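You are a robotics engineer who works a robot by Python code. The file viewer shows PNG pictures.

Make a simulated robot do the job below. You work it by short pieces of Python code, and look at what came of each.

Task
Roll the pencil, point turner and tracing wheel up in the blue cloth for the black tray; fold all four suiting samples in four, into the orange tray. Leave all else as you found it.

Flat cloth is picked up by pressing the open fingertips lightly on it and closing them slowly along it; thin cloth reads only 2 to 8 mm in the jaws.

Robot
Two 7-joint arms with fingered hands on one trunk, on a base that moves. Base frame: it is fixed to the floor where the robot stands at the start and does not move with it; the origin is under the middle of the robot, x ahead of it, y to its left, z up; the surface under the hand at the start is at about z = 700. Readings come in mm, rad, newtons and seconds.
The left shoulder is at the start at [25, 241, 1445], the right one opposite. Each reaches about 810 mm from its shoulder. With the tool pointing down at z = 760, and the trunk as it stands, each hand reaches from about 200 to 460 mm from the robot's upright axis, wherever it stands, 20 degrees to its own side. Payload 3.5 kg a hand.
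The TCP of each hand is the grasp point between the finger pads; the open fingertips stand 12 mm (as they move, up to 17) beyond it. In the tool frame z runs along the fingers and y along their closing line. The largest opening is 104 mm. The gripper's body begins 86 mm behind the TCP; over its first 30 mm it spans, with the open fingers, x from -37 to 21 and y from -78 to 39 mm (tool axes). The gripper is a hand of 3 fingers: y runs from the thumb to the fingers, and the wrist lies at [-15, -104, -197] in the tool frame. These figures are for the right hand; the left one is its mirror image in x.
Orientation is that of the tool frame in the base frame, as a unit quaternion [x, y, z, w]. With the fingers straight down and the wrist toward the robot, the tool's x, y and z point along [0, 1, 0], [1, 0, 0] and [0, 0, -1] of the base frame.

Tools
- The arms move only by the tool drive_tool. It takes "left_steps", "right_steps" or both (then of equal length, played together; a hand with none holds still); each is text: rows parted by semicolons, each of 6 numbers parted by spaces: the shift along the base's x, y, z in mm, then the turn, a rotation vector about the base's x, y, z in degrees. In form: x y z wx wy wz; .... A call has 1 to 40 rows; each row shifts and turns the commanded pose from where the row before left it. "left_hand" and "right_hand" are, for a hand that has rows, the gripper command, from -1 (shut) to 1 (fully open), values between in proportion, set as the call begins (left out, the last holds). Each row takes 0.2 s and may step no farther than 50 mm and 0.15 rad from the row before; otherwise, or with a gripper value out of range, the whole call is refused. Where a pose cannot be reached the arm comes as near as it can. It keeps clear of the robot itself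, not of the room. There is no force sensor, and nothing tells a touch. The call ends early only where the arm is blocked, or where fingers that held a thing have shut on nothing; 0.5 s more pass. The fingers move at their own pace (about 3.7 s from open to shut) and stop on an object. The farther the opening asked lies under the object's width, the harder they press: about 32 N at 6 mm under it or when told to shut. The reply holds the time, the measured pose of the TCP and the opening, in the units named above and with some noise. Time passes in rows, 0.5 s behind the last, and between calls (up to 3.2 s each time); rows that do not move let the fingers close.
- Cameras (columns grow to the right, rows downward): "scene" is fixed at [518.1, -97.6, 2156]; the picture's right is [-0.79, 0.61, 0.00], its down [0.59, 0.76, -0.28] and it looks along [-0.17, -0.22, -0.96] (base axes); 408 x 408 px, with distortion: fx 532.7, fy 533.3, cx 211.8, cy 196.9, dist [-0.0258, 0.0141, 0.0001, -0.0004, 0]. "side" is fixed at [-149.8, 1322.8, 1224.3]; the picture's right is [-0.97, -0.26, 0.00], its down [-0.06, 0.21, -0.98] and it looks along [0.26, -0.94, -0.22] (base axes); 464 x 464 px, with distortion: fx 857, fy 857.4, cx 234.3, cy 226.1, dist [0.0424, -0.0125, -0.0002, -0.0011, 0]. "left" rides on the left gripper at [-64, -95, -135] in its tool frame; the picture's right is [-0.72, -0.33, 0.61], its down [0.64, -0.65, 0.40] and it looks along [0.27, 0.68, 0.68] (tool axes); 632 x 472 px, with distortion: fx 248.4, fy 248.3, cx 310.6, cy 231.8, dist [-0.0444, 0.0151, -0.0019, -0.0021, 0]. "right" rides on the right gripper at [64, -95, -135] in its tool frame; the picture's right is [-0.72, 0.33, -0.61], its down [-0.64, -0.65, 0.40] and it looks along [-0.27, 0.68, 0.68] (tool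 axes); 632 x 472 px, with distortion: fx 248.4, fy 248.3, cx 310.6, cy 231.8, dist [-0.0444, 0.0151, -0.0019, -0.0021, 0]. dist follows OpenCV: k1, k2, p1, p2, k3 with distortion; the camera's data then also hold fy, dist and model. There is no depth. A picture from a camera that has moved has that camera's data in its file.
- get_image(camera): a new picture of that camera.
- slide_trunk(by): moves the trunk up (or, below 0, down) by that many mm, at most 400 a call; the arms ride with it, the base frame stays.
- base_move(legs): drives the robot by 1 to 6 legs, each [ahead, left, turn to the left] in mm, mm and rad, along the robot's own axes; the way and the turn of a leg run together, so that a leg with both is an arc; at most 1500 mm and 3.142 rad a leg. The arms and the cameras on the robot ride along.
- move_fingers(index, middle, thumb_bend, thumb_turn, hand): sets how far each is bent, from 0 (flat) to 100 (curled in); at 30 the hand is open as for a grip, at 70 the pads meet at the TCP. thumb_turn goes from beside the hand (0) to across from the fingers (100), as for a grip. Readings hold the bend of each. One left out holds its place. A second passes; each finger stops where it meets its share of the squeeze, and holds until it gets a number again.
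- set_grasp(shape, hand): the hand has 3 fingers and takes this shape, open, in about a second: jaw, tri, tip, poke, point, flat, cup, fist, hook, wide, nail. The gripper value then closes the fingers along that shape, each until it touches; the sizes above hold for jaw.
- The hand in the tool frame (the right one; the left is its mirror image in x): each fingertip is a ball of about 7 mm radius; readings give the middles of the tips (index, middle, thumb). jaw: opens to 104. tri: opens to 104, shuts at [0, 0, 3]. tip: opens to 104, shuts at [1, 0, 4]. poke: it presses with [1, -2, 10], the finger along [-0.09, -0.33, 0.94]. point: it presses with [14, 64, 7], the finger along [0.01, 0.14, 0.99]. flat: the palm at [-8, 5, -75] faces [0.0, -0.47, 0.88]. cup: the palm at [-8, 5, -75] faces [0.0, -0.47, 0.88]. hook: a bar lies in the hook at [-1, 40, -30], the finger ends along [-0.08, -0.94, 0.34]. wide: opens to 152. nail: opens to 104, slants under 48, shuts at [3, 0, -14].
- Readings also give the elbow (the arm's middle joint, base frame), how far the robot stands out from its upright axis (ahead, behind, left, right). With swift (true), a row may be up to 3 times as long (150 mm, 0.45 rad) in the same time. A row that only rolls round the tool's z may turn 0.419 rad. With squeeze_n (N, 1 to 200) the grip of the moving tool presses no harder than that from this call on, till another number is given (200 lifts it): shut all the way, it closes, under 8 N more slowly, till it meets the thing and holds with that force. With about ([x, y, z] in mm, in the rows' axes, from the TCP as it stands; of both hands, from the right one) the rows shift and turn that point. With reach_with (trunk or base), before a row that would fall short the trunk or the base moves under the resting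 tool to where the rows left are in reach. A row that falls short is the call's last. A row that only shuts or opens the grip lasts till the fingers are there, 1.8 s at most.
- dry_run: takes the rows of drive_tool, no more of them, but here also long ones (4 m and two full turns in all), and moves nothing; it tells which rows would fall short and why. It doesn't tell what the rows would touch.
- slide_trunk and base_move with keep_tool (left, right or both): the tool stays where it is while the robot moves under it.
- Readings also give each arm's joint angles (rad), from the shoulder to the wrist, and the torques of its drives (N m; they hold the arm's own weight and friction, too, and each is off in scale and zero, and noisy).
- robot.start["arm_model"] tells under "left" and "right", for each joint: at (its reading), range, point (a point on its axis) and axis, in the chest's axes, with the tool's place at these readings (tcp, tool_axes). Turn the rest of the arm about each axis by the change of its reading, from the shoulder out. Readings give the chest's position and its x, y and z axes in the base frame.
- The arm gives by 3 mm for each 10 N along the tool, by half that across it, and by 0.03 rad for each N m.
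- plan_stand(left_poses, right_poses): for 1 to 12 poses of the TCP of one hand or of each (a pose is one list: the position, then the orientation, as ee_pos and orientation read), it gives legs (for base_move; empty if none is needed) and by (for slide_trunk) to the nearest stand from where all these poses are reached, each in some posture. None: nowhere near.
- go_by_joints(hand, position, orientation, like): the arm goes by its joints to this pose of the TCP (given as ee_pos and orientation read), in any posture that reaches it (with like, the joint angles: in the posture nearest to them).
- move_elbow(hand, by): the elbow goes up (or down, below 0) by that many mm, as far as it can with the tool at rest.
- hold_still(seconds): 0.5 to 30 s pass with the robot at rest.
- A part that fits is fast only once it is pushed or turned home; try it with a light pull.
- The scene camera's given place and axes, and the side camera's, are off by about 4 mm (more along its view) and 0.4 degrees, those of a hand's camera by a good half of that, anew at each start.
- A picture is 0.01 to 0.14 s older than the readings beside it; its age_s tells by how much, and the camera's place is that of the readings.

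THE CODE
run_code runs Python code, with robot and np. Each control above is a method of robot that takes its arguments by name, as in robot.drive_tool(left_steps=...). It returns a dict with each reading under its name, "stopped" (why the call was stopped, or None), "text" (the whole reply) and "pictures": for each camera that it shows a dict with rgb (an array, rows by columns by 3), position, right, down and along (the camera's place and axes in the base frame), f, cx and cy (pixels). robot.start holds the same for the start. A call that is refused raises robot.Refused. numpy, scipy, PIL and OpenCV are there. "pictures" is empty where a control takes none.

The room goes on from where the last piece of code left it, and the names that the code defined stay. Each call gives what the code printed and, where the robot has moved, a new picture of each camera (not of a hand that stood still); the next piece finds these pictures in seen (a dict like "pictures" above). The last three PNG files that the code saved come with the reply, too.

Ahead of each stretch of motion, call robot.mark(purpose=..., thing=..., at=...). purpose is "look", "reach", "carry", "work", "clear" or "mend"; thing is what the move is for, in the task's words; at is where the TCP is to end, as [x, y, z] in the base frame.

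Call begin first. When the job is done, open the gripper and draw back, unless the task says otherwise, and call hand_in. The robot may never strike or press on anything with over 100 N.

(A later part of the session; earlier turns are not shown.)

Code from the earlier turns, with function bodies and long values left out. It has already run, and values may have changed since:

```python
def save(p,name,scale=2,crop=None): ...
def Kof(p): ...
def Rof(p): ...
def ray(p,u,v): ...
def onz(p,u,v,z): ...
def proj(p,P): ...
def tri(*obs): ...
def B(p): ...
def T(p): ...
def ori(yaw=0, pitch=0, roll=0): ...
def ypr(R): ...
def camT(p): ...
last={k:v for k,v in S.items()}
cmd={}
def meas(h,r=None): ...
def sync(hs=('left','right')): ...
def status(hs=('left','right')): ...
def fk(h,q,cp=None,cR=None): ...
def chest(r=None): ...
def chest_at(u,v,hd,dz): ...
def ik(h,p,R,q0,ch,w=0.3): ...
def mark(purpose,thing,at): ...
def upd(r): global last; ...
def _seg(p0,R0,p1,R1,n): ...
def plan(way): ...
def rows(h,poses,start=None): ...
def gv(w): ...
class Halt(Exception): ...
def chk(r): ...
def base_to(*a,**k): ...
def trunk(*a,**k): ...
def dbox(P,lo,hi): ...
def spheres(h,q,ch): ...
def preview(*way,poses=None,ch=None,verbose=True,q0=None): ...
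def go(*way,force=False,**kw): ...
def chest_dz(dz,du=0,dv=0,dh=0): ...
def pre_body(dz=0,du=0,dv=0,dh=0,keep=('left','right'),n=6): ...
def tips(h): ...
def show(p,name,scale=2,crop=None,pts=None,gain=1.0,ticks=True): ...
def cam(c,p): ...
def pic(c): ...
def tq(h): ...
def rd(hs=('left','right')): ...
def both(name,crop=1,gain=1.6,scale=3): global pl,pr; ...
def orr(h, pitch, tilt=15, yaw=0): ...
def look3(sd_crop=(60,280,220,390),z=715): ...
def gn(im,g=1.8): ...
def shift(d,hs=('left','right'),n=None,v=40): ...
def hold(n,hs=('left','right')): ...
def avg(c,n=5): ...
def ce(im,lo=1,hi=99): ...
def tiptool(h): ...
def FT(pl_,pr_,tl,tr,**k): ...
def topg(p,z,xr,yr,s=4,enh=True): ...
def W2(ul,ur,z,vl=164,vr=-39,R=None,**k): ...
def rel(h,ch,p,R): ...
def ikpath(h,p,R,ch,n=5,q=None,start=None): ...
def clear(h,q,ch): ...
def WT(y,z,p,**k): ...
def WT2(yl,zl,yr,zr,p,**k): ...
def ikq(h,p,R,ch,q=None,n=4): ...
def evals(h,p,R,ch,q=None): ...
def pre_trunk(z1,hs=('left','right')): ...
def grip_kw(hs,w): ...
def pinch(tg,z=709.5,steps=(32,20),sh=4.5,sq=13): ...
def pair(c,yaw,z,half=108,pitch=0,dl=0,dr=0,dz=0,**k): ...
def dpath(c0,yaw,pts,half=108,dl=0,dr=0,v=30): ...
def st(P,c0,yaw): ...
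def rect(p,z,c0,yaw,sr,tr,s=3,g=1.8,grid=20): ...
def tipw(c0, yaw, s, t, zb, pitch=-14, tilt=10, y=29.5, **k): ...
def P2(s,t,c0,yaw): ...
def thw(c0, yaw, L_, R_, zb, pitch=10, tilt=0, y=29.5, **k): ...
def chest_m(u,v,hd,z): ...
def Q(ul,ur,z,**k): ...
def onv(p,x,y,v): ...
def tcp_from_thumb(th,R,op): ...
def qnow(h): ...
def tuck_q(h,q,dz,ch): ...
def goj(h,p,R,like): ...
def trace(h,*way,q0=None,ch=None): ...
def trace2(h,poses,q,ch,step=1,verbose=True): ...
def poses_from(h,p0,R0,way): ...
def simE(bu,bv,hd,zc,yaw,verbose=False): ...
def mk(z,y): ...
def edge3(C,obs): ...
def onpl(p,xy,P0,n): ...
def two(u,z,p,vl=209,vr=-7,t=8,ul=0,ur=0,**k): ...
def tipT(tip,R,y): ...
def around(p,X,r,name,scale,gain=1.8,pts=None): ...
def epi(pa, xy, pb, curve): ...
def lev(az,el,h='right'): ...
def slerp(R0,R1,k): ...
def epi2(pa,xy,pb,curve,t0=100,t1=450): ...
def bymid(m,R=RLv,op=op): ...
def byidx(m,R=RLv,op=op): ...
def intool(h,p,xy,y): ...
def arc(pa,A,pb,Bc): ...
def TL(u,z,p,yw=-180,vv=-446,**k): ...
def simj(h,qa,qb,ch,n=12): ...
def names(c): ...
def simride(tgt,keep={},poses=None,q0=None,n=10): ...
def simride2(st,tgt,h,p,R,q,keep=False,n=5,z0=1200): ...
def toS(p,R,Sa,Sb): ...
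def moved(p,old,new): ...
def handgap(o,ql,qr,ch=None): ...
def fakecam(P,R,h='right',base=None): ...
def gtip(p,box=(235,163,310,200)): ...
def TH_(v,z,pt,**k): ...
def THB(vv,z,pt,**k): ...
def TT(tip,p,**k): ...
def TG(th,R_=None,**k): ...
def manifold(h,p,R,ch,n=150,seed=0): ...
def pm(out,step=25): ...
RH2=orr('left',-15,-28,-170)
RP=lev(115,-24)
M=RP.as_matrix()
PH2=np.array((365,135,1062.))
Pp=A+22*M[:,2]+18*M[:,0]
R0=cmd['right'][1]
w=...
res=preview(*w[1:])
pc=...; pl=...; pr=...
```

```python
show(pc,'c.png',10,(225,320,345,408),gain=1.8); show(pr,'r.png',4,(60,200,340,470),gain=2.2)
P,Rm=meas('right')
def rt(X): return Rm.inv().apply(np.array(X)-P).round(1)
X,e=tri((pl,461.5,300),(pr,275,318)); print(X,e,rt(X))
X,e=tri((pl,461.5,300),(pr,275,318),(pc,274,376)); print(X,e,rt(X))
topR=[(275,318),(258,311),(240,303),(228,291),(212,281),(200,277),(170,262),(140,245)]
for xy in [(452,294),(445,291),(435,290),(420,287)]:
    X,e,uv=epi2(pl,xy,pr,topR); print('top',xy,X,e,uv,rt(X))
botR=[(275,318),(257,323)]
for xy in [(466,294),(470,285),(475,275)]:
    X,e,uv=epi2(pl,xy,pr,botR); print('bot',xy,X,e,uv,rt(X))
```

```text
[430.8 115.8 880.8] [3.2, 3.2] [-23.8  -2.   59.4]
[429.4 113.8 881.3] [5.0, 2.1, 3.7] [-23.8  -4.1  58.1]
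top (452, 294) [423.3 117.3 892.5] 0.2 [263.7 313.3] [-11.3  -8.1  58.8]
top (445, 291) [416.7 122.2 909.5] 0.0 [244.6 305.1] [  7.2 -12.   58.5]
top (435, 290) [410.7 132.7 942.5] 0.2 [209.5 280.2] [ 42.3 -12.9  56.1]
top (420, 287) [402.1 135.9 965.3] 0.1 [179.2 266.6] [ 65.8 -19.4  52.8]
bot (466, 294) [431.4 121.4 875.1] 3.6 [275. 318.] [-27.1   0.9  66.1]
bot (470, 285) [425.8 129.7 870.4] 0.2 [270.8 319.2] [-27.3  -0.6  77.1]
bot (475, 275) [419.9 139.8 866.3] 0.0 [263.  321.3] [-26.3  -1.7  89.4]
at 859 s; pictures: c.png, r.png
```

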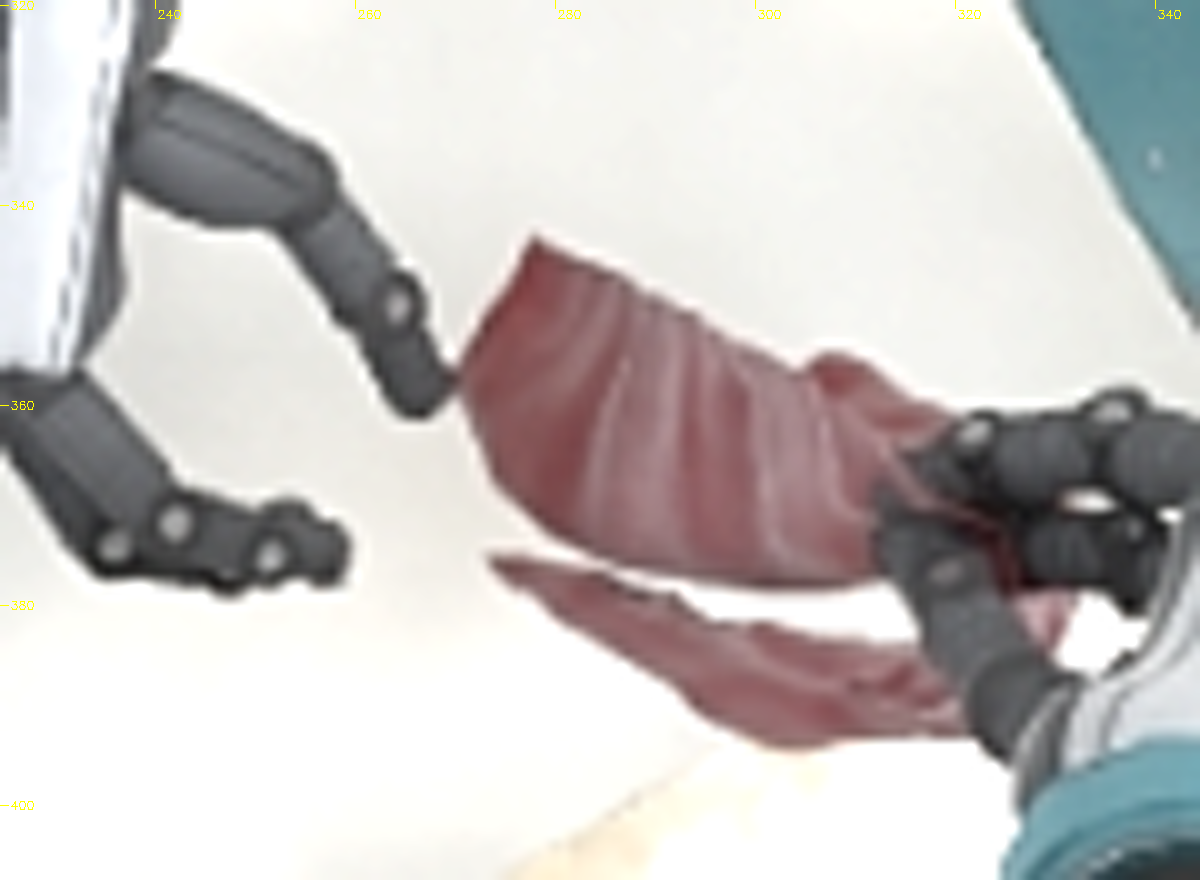

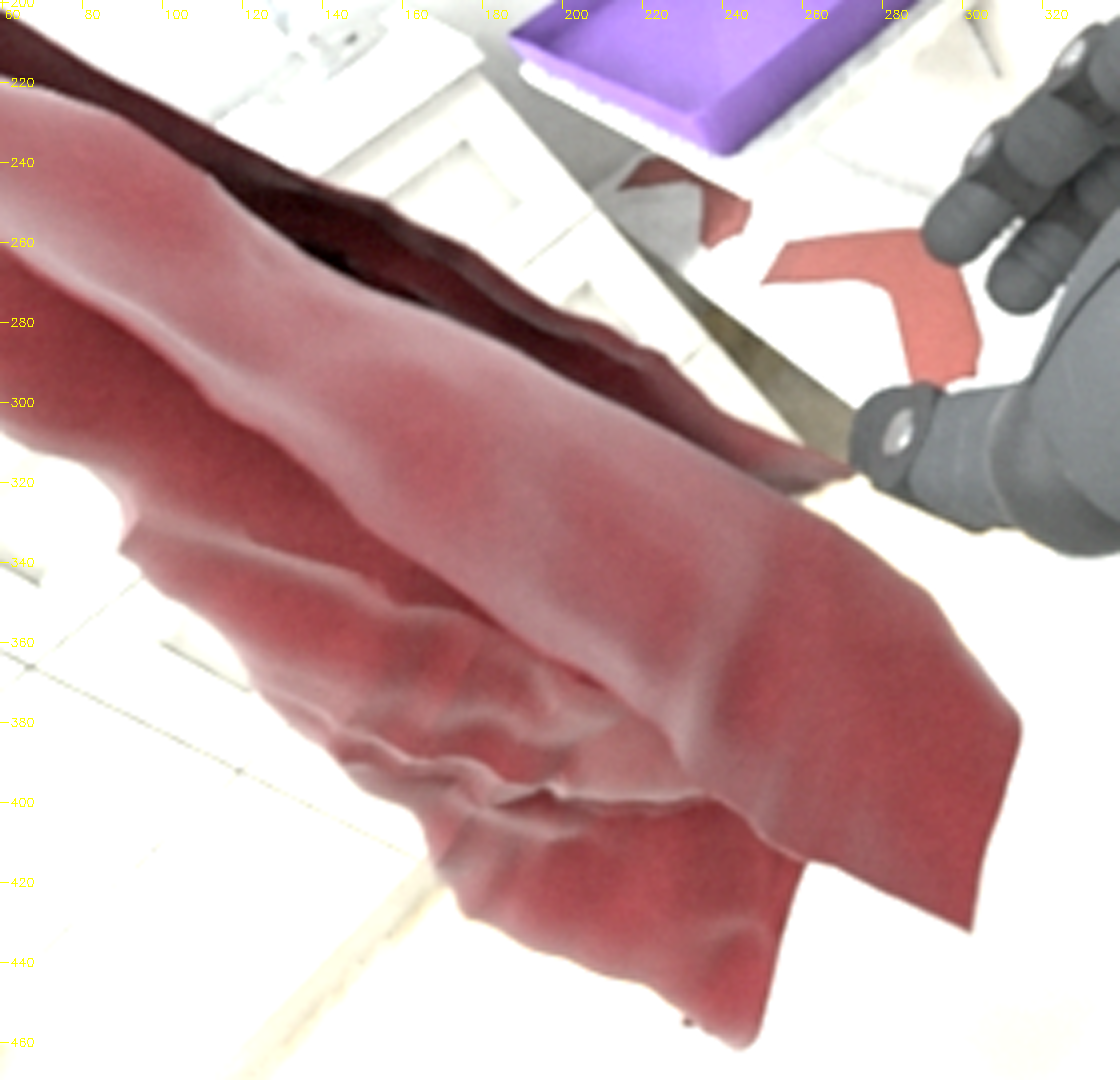

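```python
Pp=P+Rm.apply([-8,-6,81]); print(Pp)
mark('reach','red suiting sample',tuple(Pp))
go(dict(right=(P+Rm.apply([-7,-5,40]),RP),v=14),dict(right=(Pp,RP),v=11)); status(['right'])
pl=avg('left',4); pr=avg('right',4); pc=avg('scene',4)
show(pr,'r.png',5,(200,190,410,390),gain=2.2); show(pl,'l.png',5,(360,200,530,375),gain=2.0);show(pc,'c.png',10,(235,320,345,408),gain=1.8)
```

```text
[416.04118776 137.79201038 886.45777491]
right pos [415.6 138.5 887.6] ypr [25.   0.2 66. ] err [-0.4  0.7  1.1] w 25.1 elbow [ 143. -174. 1004.] q [ 0.96  0.14 -1.    0.99  1.97 -0.88 -0.12]
t 861.4 base [-85. 151.] -13.6 chest [ -41.  136. 1200.] stopped None
at 862 s; pictures: scene, right, side, r.png, l.png, c.png
```

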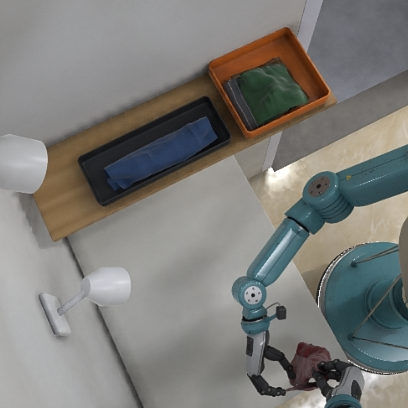

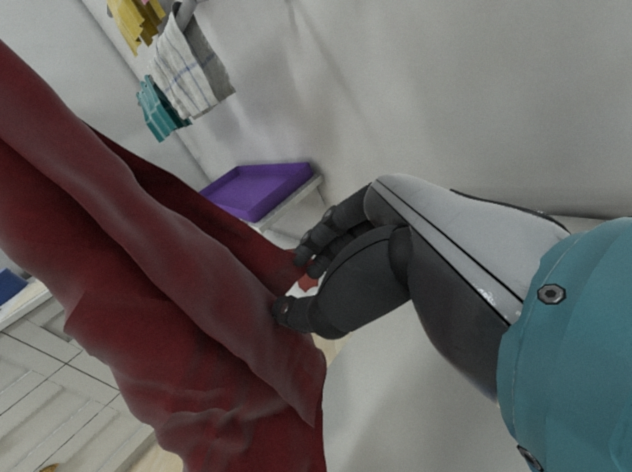

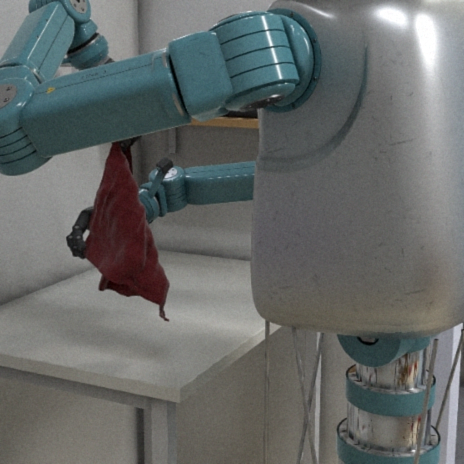

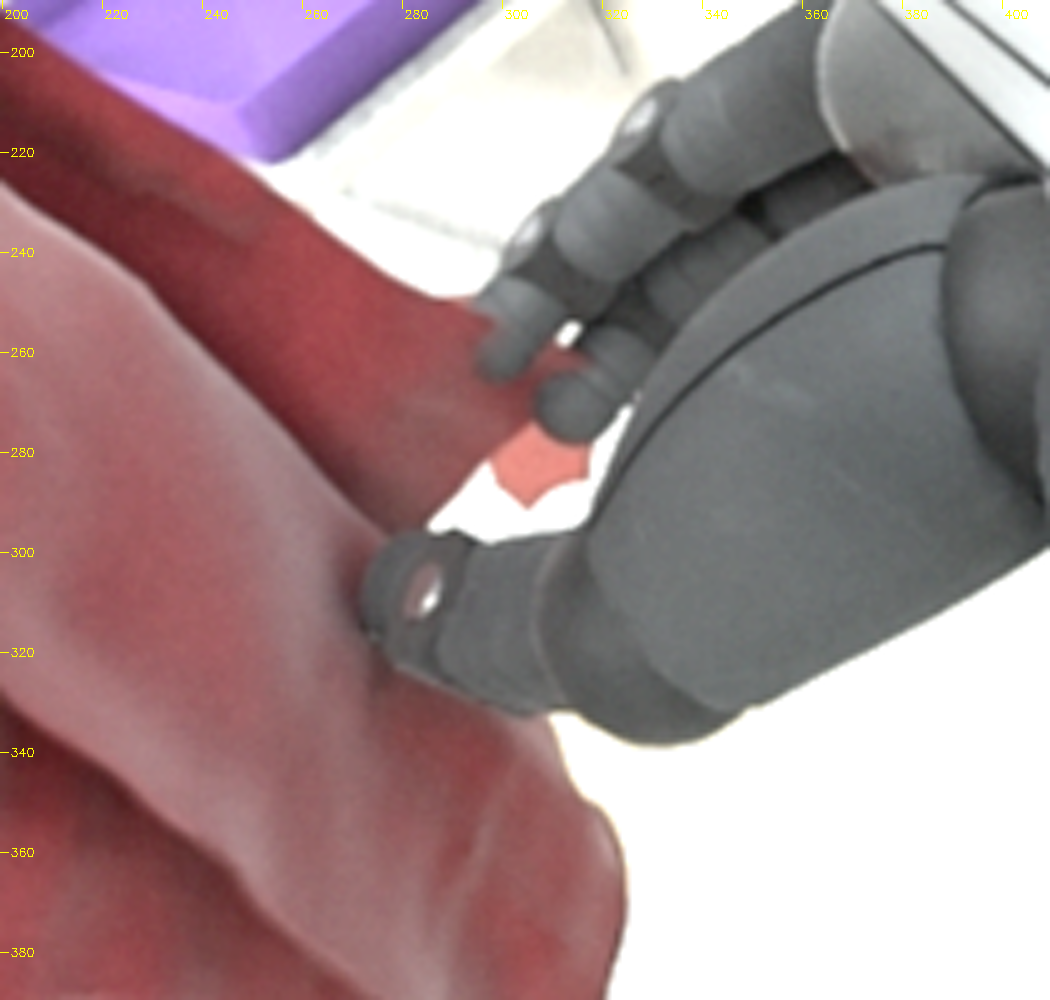

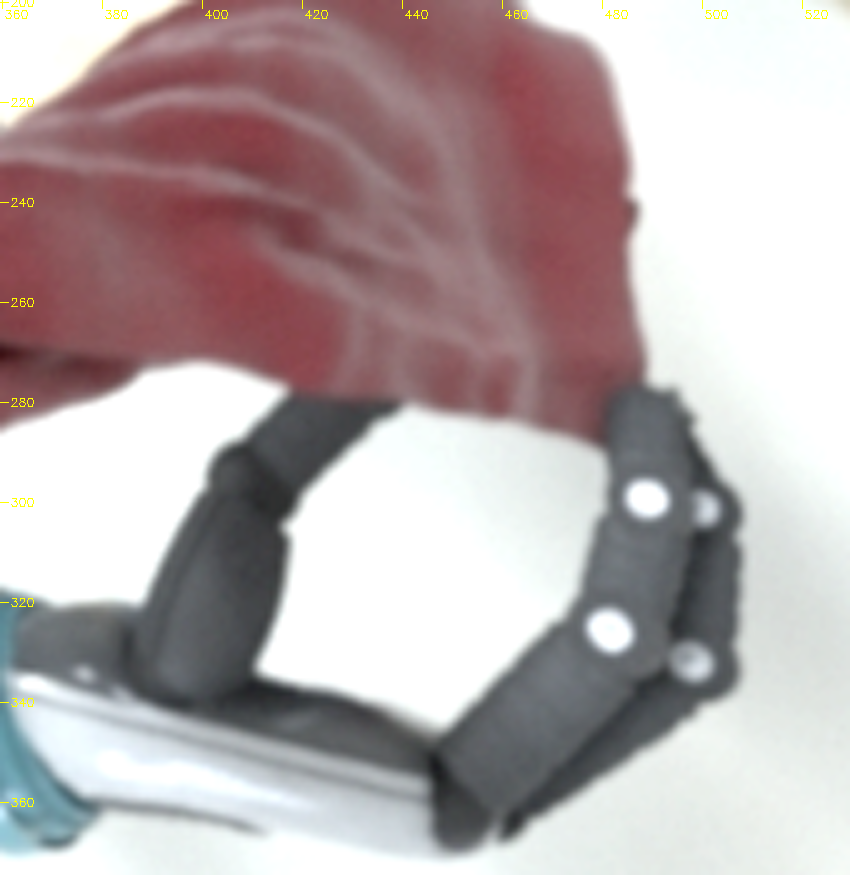

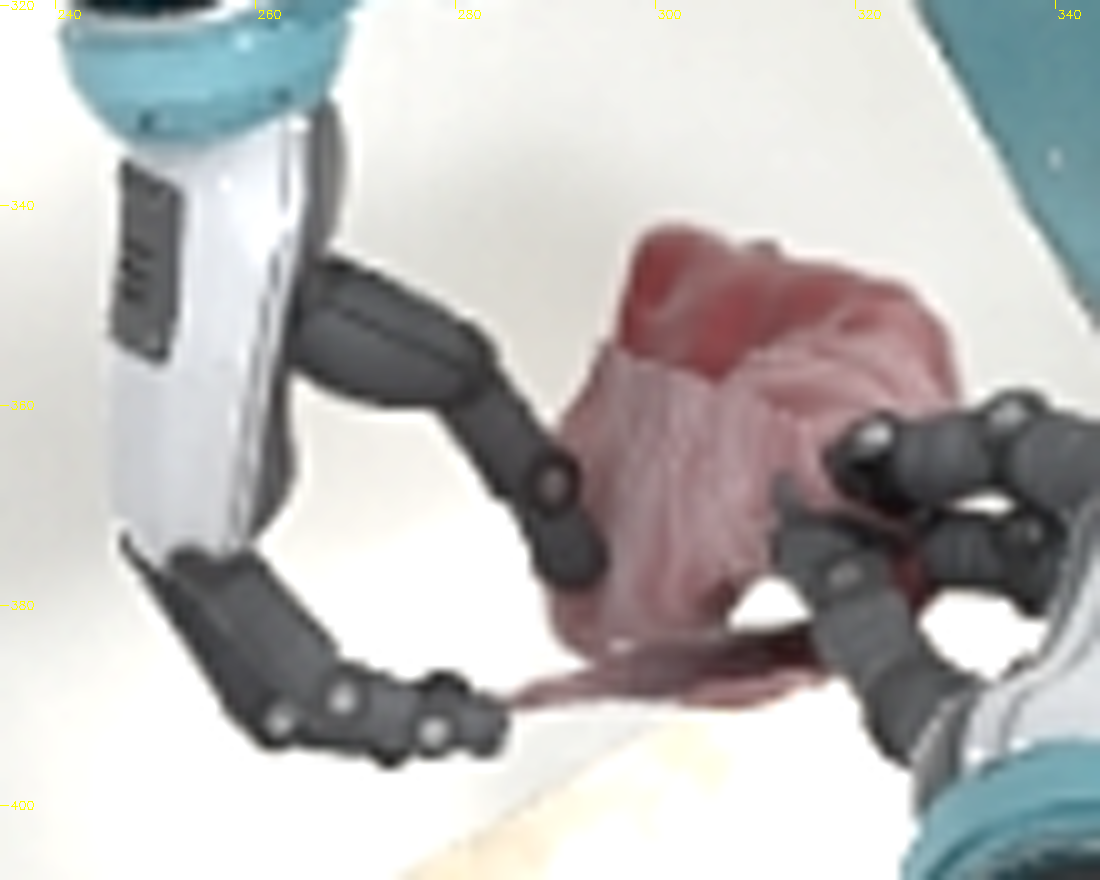

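```python
P2,Rm2=cmd['right']
mark('mend','red suiting sample',tuple(P2+RP.apply([4,8,-75])))
RH3=orr('left',-15,-48,-175)
w=[dict(right=(P2+RP.apply([0,2,-32]),RP),v=14),dict(left=(PH2,RH3),right=(P2+RP.apply([4,8,-75]),RP),v=14,w=0.07)]
preview(*w); go(*w); status(['left','right'])
pl=avg('left',4); pr=avg('right',4); pc=avg('scene',4); ps=avg('side',4)
show(pr,'r.png',3,(40,150,400,470),gain=2.2); around(ps,(400,110,900),125,'s.png',4,2.0);show(pc,'c.png',10,(235,310,355,408),gain=1.8)
```

```text
left 9 rows; clearance (285, 'wall', 11, 8) ik err 0.0 end elbow [ 289.  468. 1069.] q [ 1.09  0.61 -0.6   1.86  1.85 -1.67 -2.08] ext 393
right 9 rows; clearance (99, 'shelf', 5, 4) ik err 0.0 end elbow [ 164. -181. 1034.] q [ 1.07  0.14 -0.91  0.8   2.01 -1.07 -0.19] ext 556
left pos [ 365.1  135.4 1062.5] ypr [-174.9  -15.2   48.2] err [0.1 0.4 0.5] w 0.0 elbow [ 289.  478. 1079.] q [ 1.12  0.65 -0.66  1.86  1.89 -1.62 -2.1 ]
right pos [451.2  81.4 921.5] ypr [25.   0.2 66. ] err [-0.3  0.8  0.9] w 25.1 elbow [ 164. -182. 1034.] q [ 1.08  0.14 -0.92  0.81  2.02 -1.06 -0.18]
t 864.5 base [-85. 151.] -13.6 chest [ -41.  136. 1200.] stopped None
at 865 s; pictures: scene, right, left, side, r.png, s.png, c.png
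```

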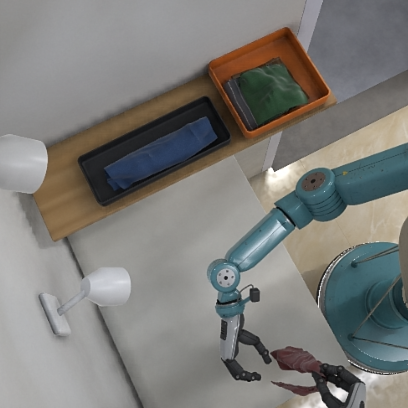

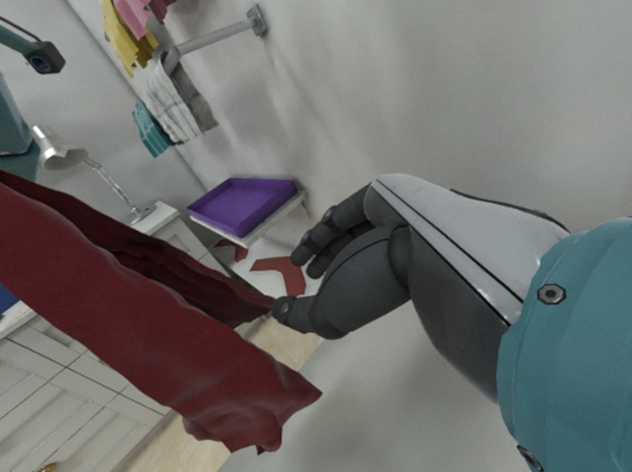

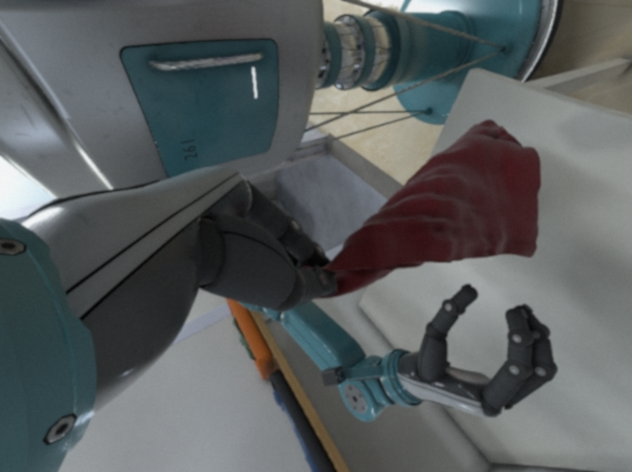

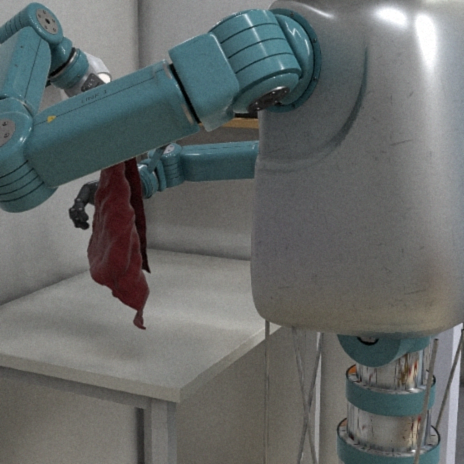

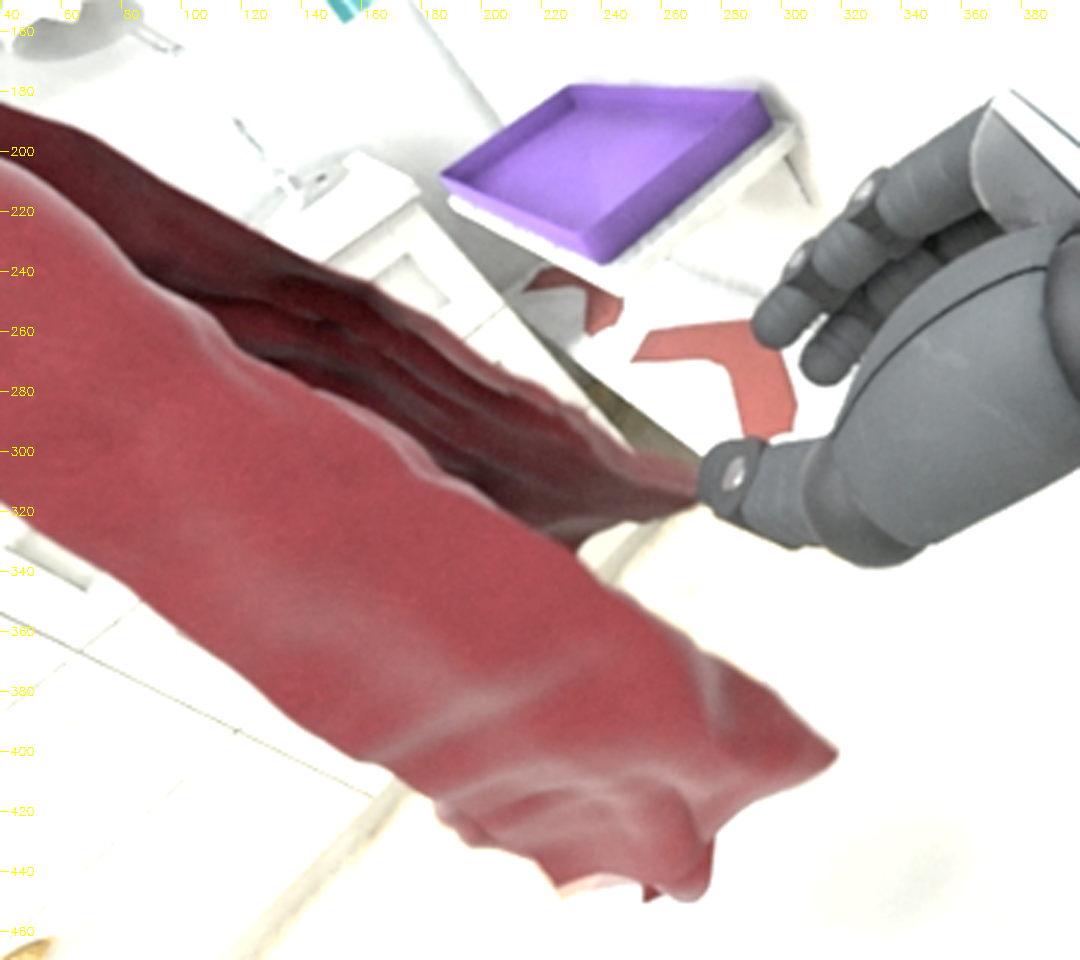

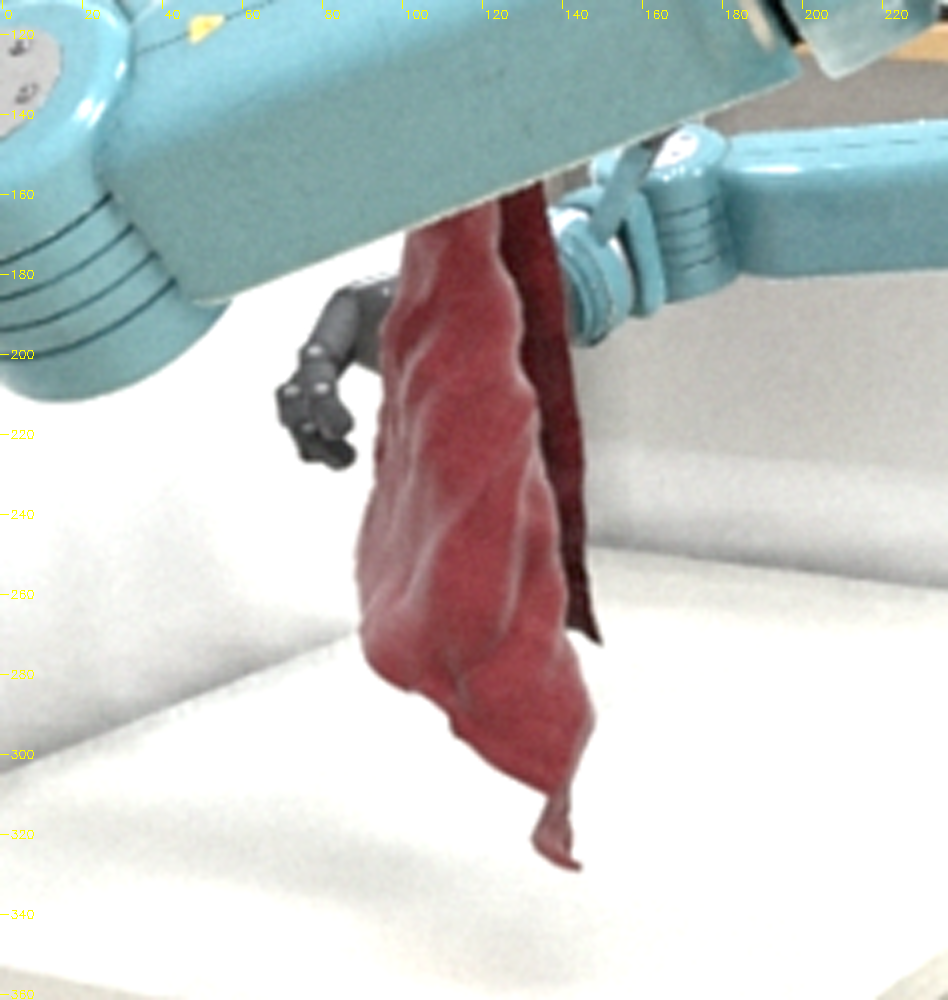

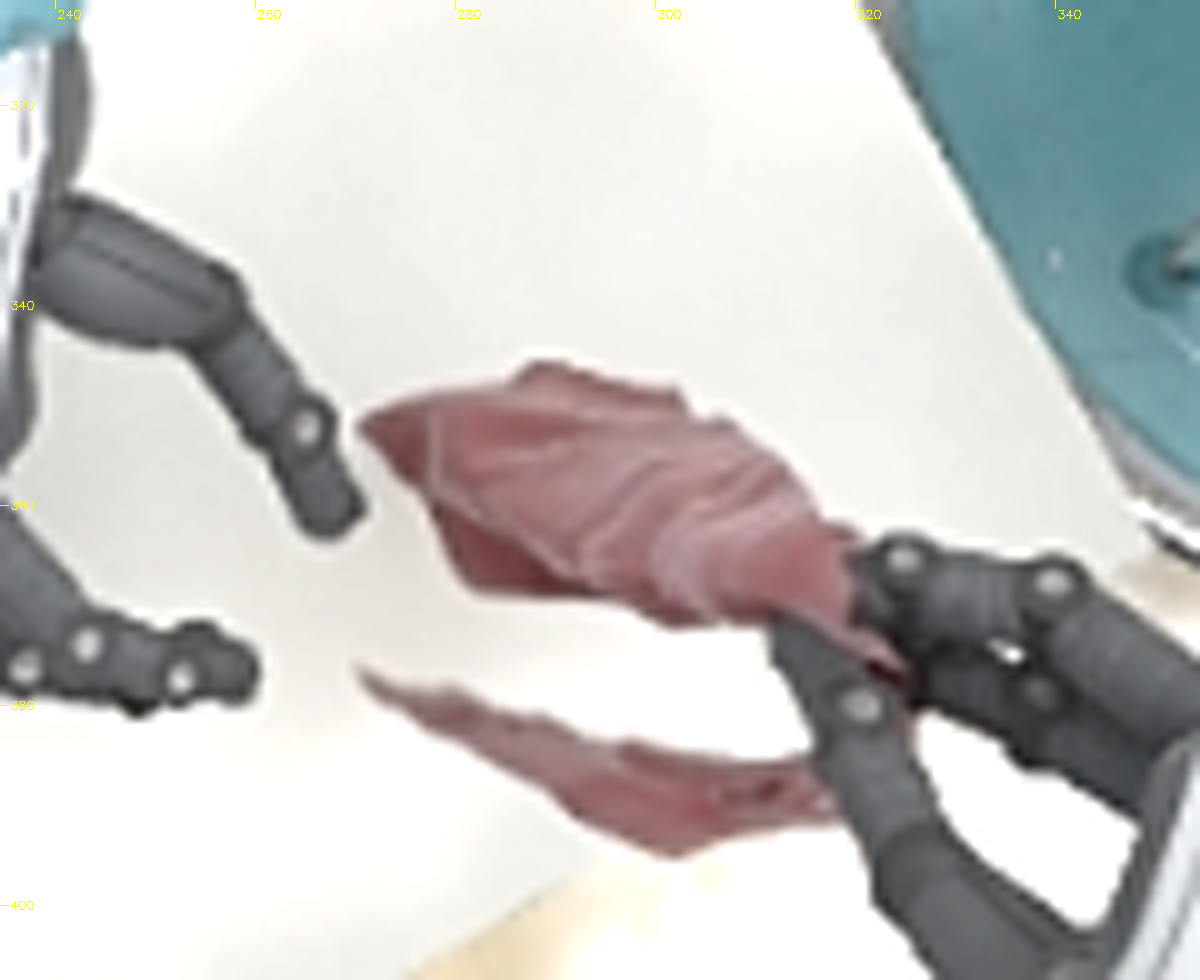

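```python
show(pl,'l.png',6,(400,170,580,350),gain=2.0)
P,Rm=meas('right')
X,e=tri((pl,531,256),(pc,270.3,376.2)); print(X,e,rt(X),proj(pr,X))
topR=[(285,313),(272,304),(252,300),(243,294),(235,286),(220,278),(205,270),(185,258),(165,245),(140,237),(100,212)]
for xy in [(531,256),(520,254),(510,253),(495,253),(480,256)]:
    X,e,uv=epi2(pl,xy,pr,topR); print('top',xy,X,e,uv,rt(X))
botR=[(285,313),(272,317),(260,322),(243,324),(233,330)]
for xy in [(536,248),(537,235),(538,220),(539,200)]:
    X,e,uv=epi2(pl,xy,pr,botR); print('bot',xy,X,e,uv,rt(X))
X,e=tri((pr,318.5,401),(pc,270.5,352)); print('Lcorner',X,e,rt(X))
edgeR=[(318.5,401),(297,379),(270,364),(240,345),(230,333),(200,315),(165,290),(125,270),(90,243),(60,213)]
for xy in [(277,358),(285,362),(292,366),(300,369),(306,371)]:
    X,e,uv=epi2(pc,xy,pr,edgeR,1100,1450); print('Ledge',xy,X,e,uv,rt(X))
```

```text
[438.9 110.6 861.7] [6.1, 6.1] [-41.7   1.   53.3] [[297.61252683 321.24106391]]
top (531, 256) [444.5 118.7 872.2] 9.4 [285. 313.] [-30.2   9.5  53.5]
top (520, 254) [437.3 115.7 875.2] 2.0 [285. 313.] [-27.3   1.7  52.6]
top (510, 253) [431.2 121.4 891.2] 0.2 [268.9 303.4] [-9.5 -1.3 53.2]
top (495, 253) [423.2 122.3 905.5] 0.2 [253.  300.2] [ 5.3 -8.1 51.2]
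top (480, 256) [417.9 130.  931.3] 0.1 [225.8 281.1] [32.6 -9.6 49.1]
bot (536, 248) [442.4 124.4 866.1] 5.7 [285. 313.] [-33.3  10.   61.6]
bot (537, 235) [435.2 132.8 861. ] 0.1 [281.3 314.1] [-33.6   7.   73.4]
bot (538, 220) [426.8 143.7 857.9] 0.2 [270.5 317.6] [-30.9   4.   86.9]
bot (539, 200) [415.8 157.8 853.6] 0.1 [257.8 322.3] [-27.8  -0.  104.6]
Lcorner [404.5  63.9 837.4] [0.4, 0.4] [-75.1 -50.   37.7]
Ledge (277, 358) [401.1  80.3 879.4] 0.2 [276.9 367.8] [-30.1 -46.   35.5]
Ledge (285, 362) [395.   92.3 933.3] 0.2 [218.5 326.1] [ 24.6 -46.3  25.9]
Ledge (292, 366) [389.3 103.8 966.2] 0.2 [169.5 293.2] [ 59.9 -46.5  24.2]
Ledge (300, 369) [381.3 113.7 998.9] 0.3 [109.7 258.2] [ 94.8 -49.5  22.2]
Ledge (306, 371) [ 376.   119.9 1027.1] 12.7 [ 60. 213.] [123.8 -51.5  17.9]
at 865 s; pictures: l.png
```

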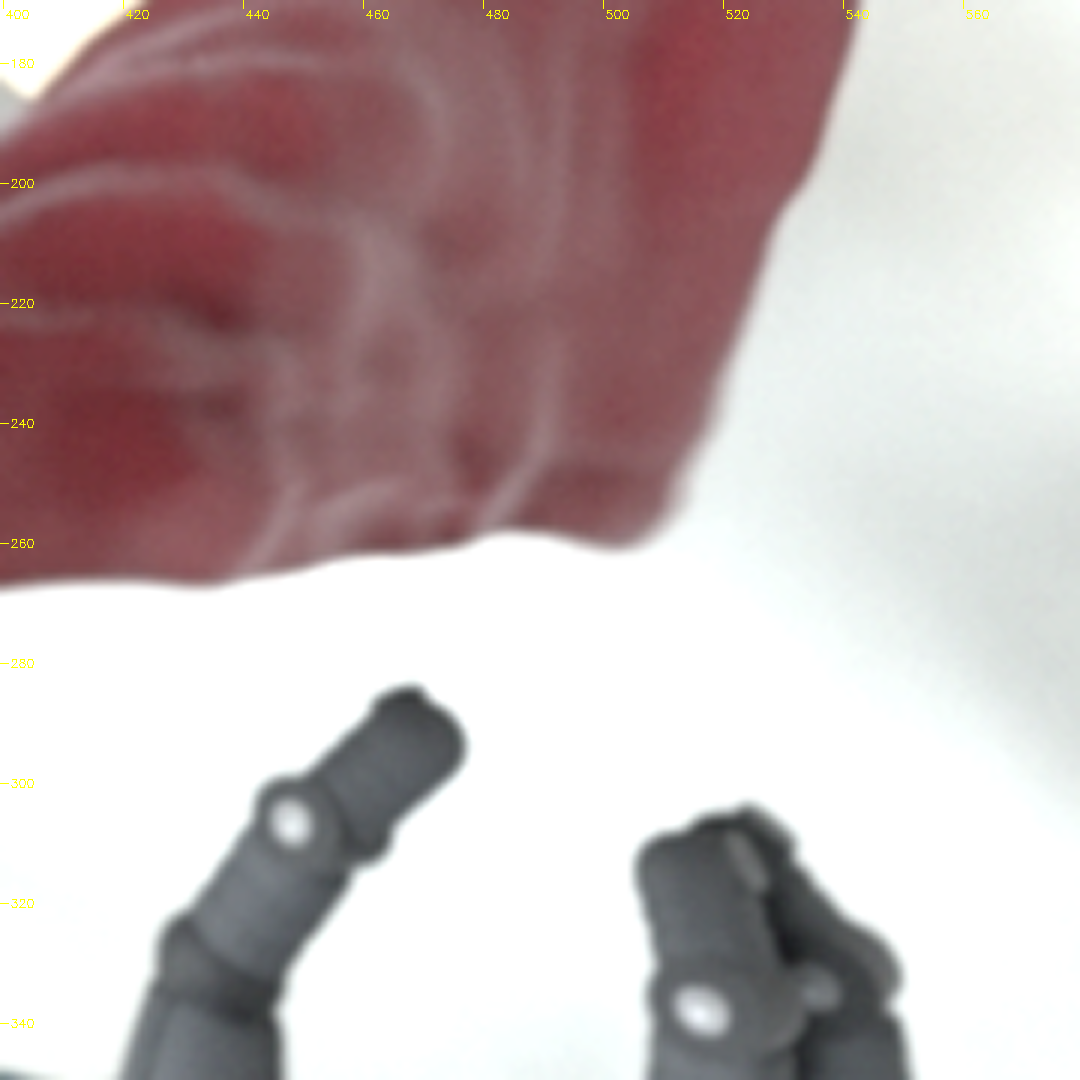

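```python
pl=avg('left',3); pr=avg('right',3); pc=avg('scene',3)
show(pl,'l.png',6,(400,170,580,350),gain=2.0); show(pr,'r.png',5,(140,230,350,440),gain=2.2); show(pc,'c.png',10,(235,320,345,408),gain=1.8)
```

```text
at 867 s; pictures: l.png, r.png, c.png
```

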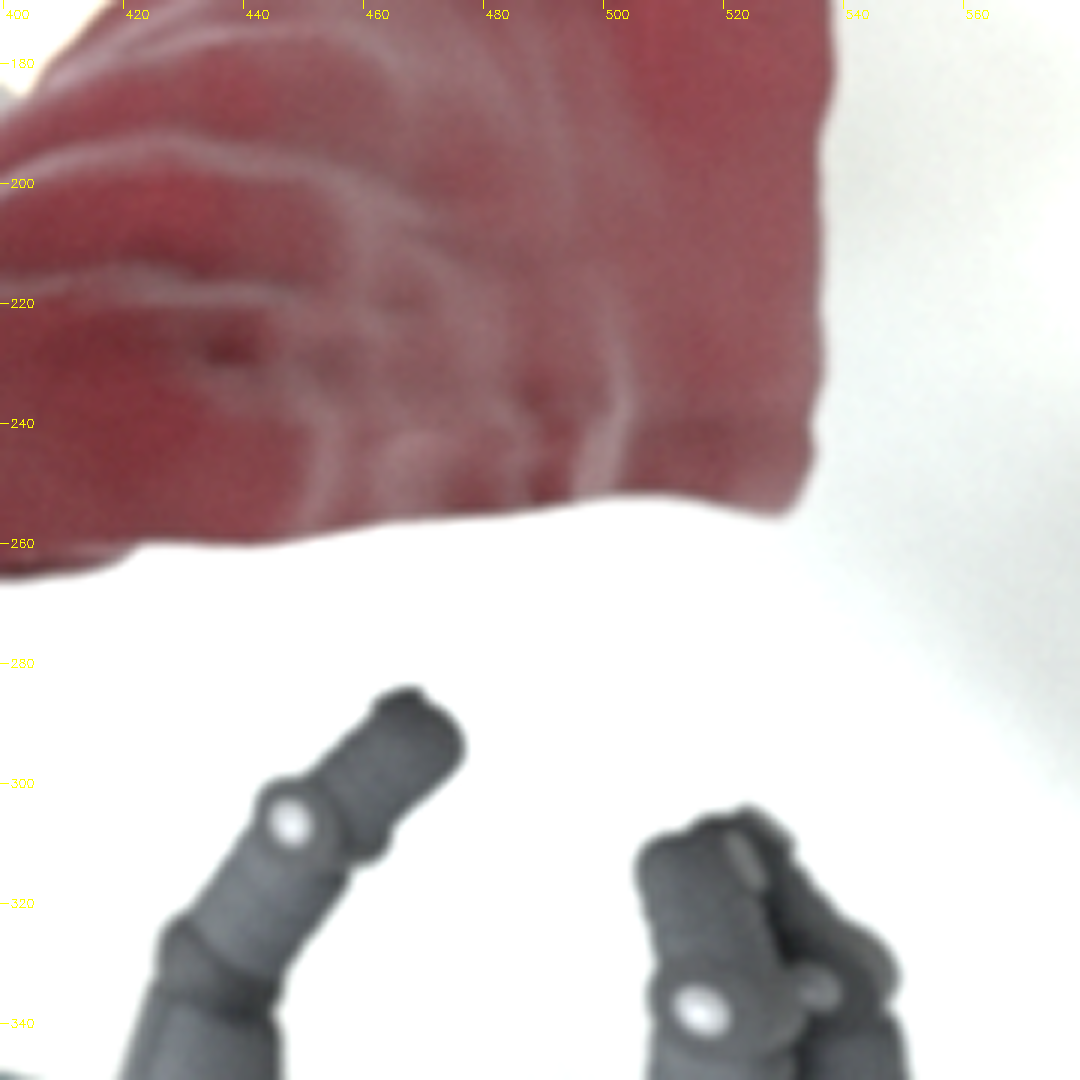

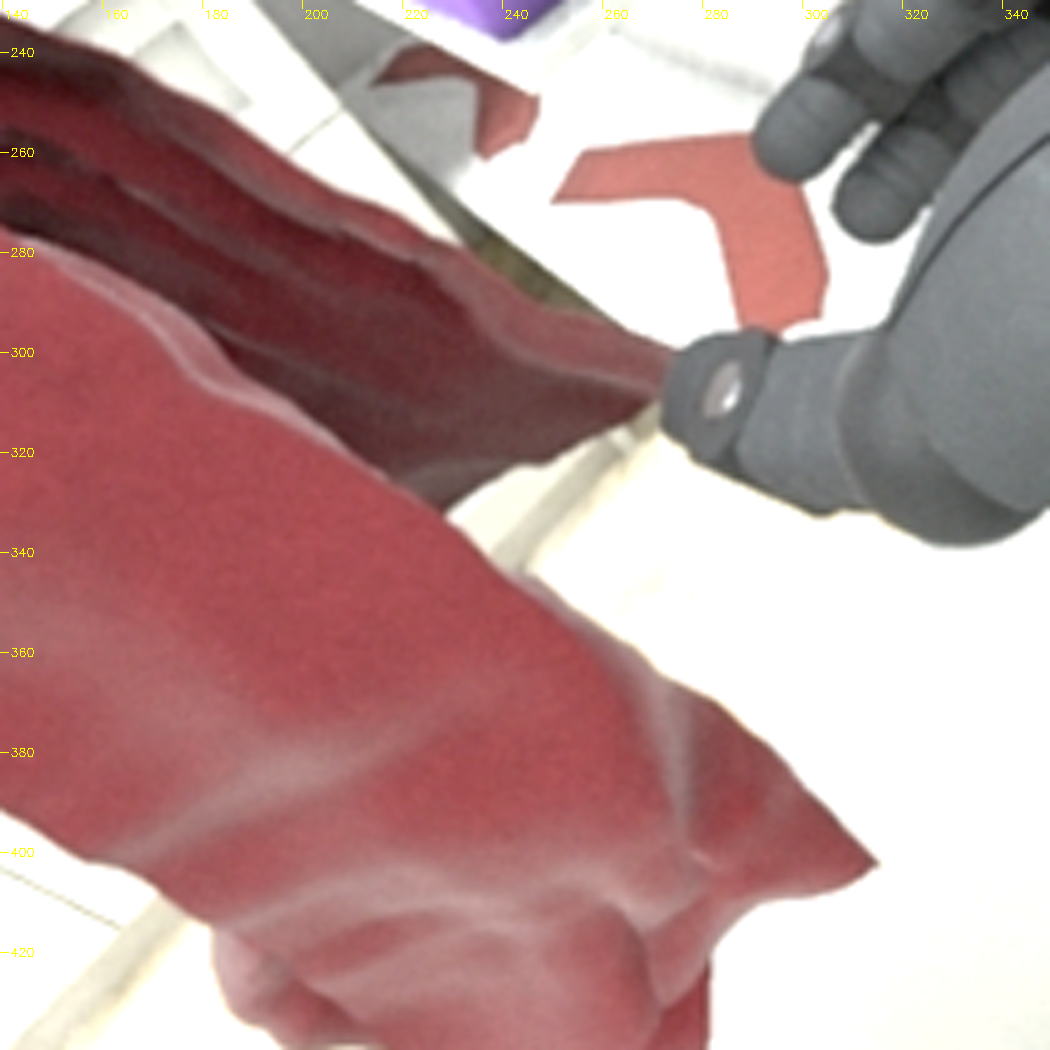

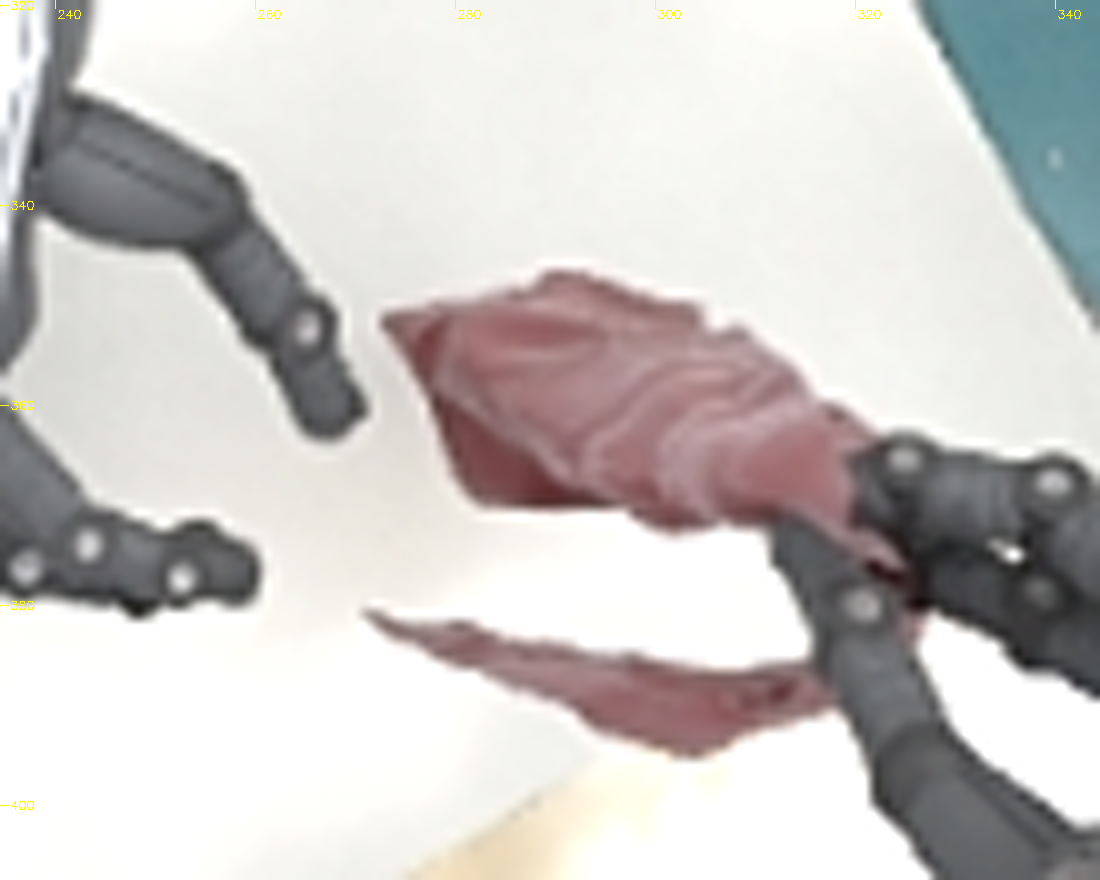

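```python
def redmask(p): 
    im=p['rgb'].astype(float); return (im[...,0]>1.25*im[...,1])&(im[...,0]>1.15*im[...,2])
def cornerL(p):
    m=redmask(p); ys,xs=np.nonzero(m[200:285,440:580]); k=np.argmax(xs+ys); return xs[k]+440,ys[k]+200
def cornerC(p):
    m=redmask(p); ys,xs=np.nonzero(m[372:400,262:300]); k=np.argmin(xs+0.3*ys); return xs[k]+262,ys[k]+372
for i in range(4):
    upd(robot.hold_still(seconds=0.5)); a=pic('left'); c=pic('scene'); print(last.get('time'),cornerL(a),cornerC(c))
pl=avg('left',2); pr=avg('right',2); pc=avg('scene',3); print(cornerL(pl),cornerC(pc))
show(pl,'l.png',5,(400,170,580,350),gain=2.0); show(pr,'r.png',4,(140,230,350,440),gain=2.2); show(pc,'c.png',8,(235,320,345,408),gain=1.8)
```

```text
None (np.int64(538), np.int64(251)) (np.int64(279), np.int64(386))
None (np.int64(547), np.int64(243)) (np.int64(282), np.int64(390))
None (np.int64(554), np.int64(238)) (np.int64(288), np.int64(372))
None (np.int64(550), np.int64(241)) (np.int64(283), np.int64(390))
(np.int64(549), np.int64(242)) (np.int64(282), np.int64(389))
at 869 s; pictures: scene, side, l.png, r.png, c.png
```

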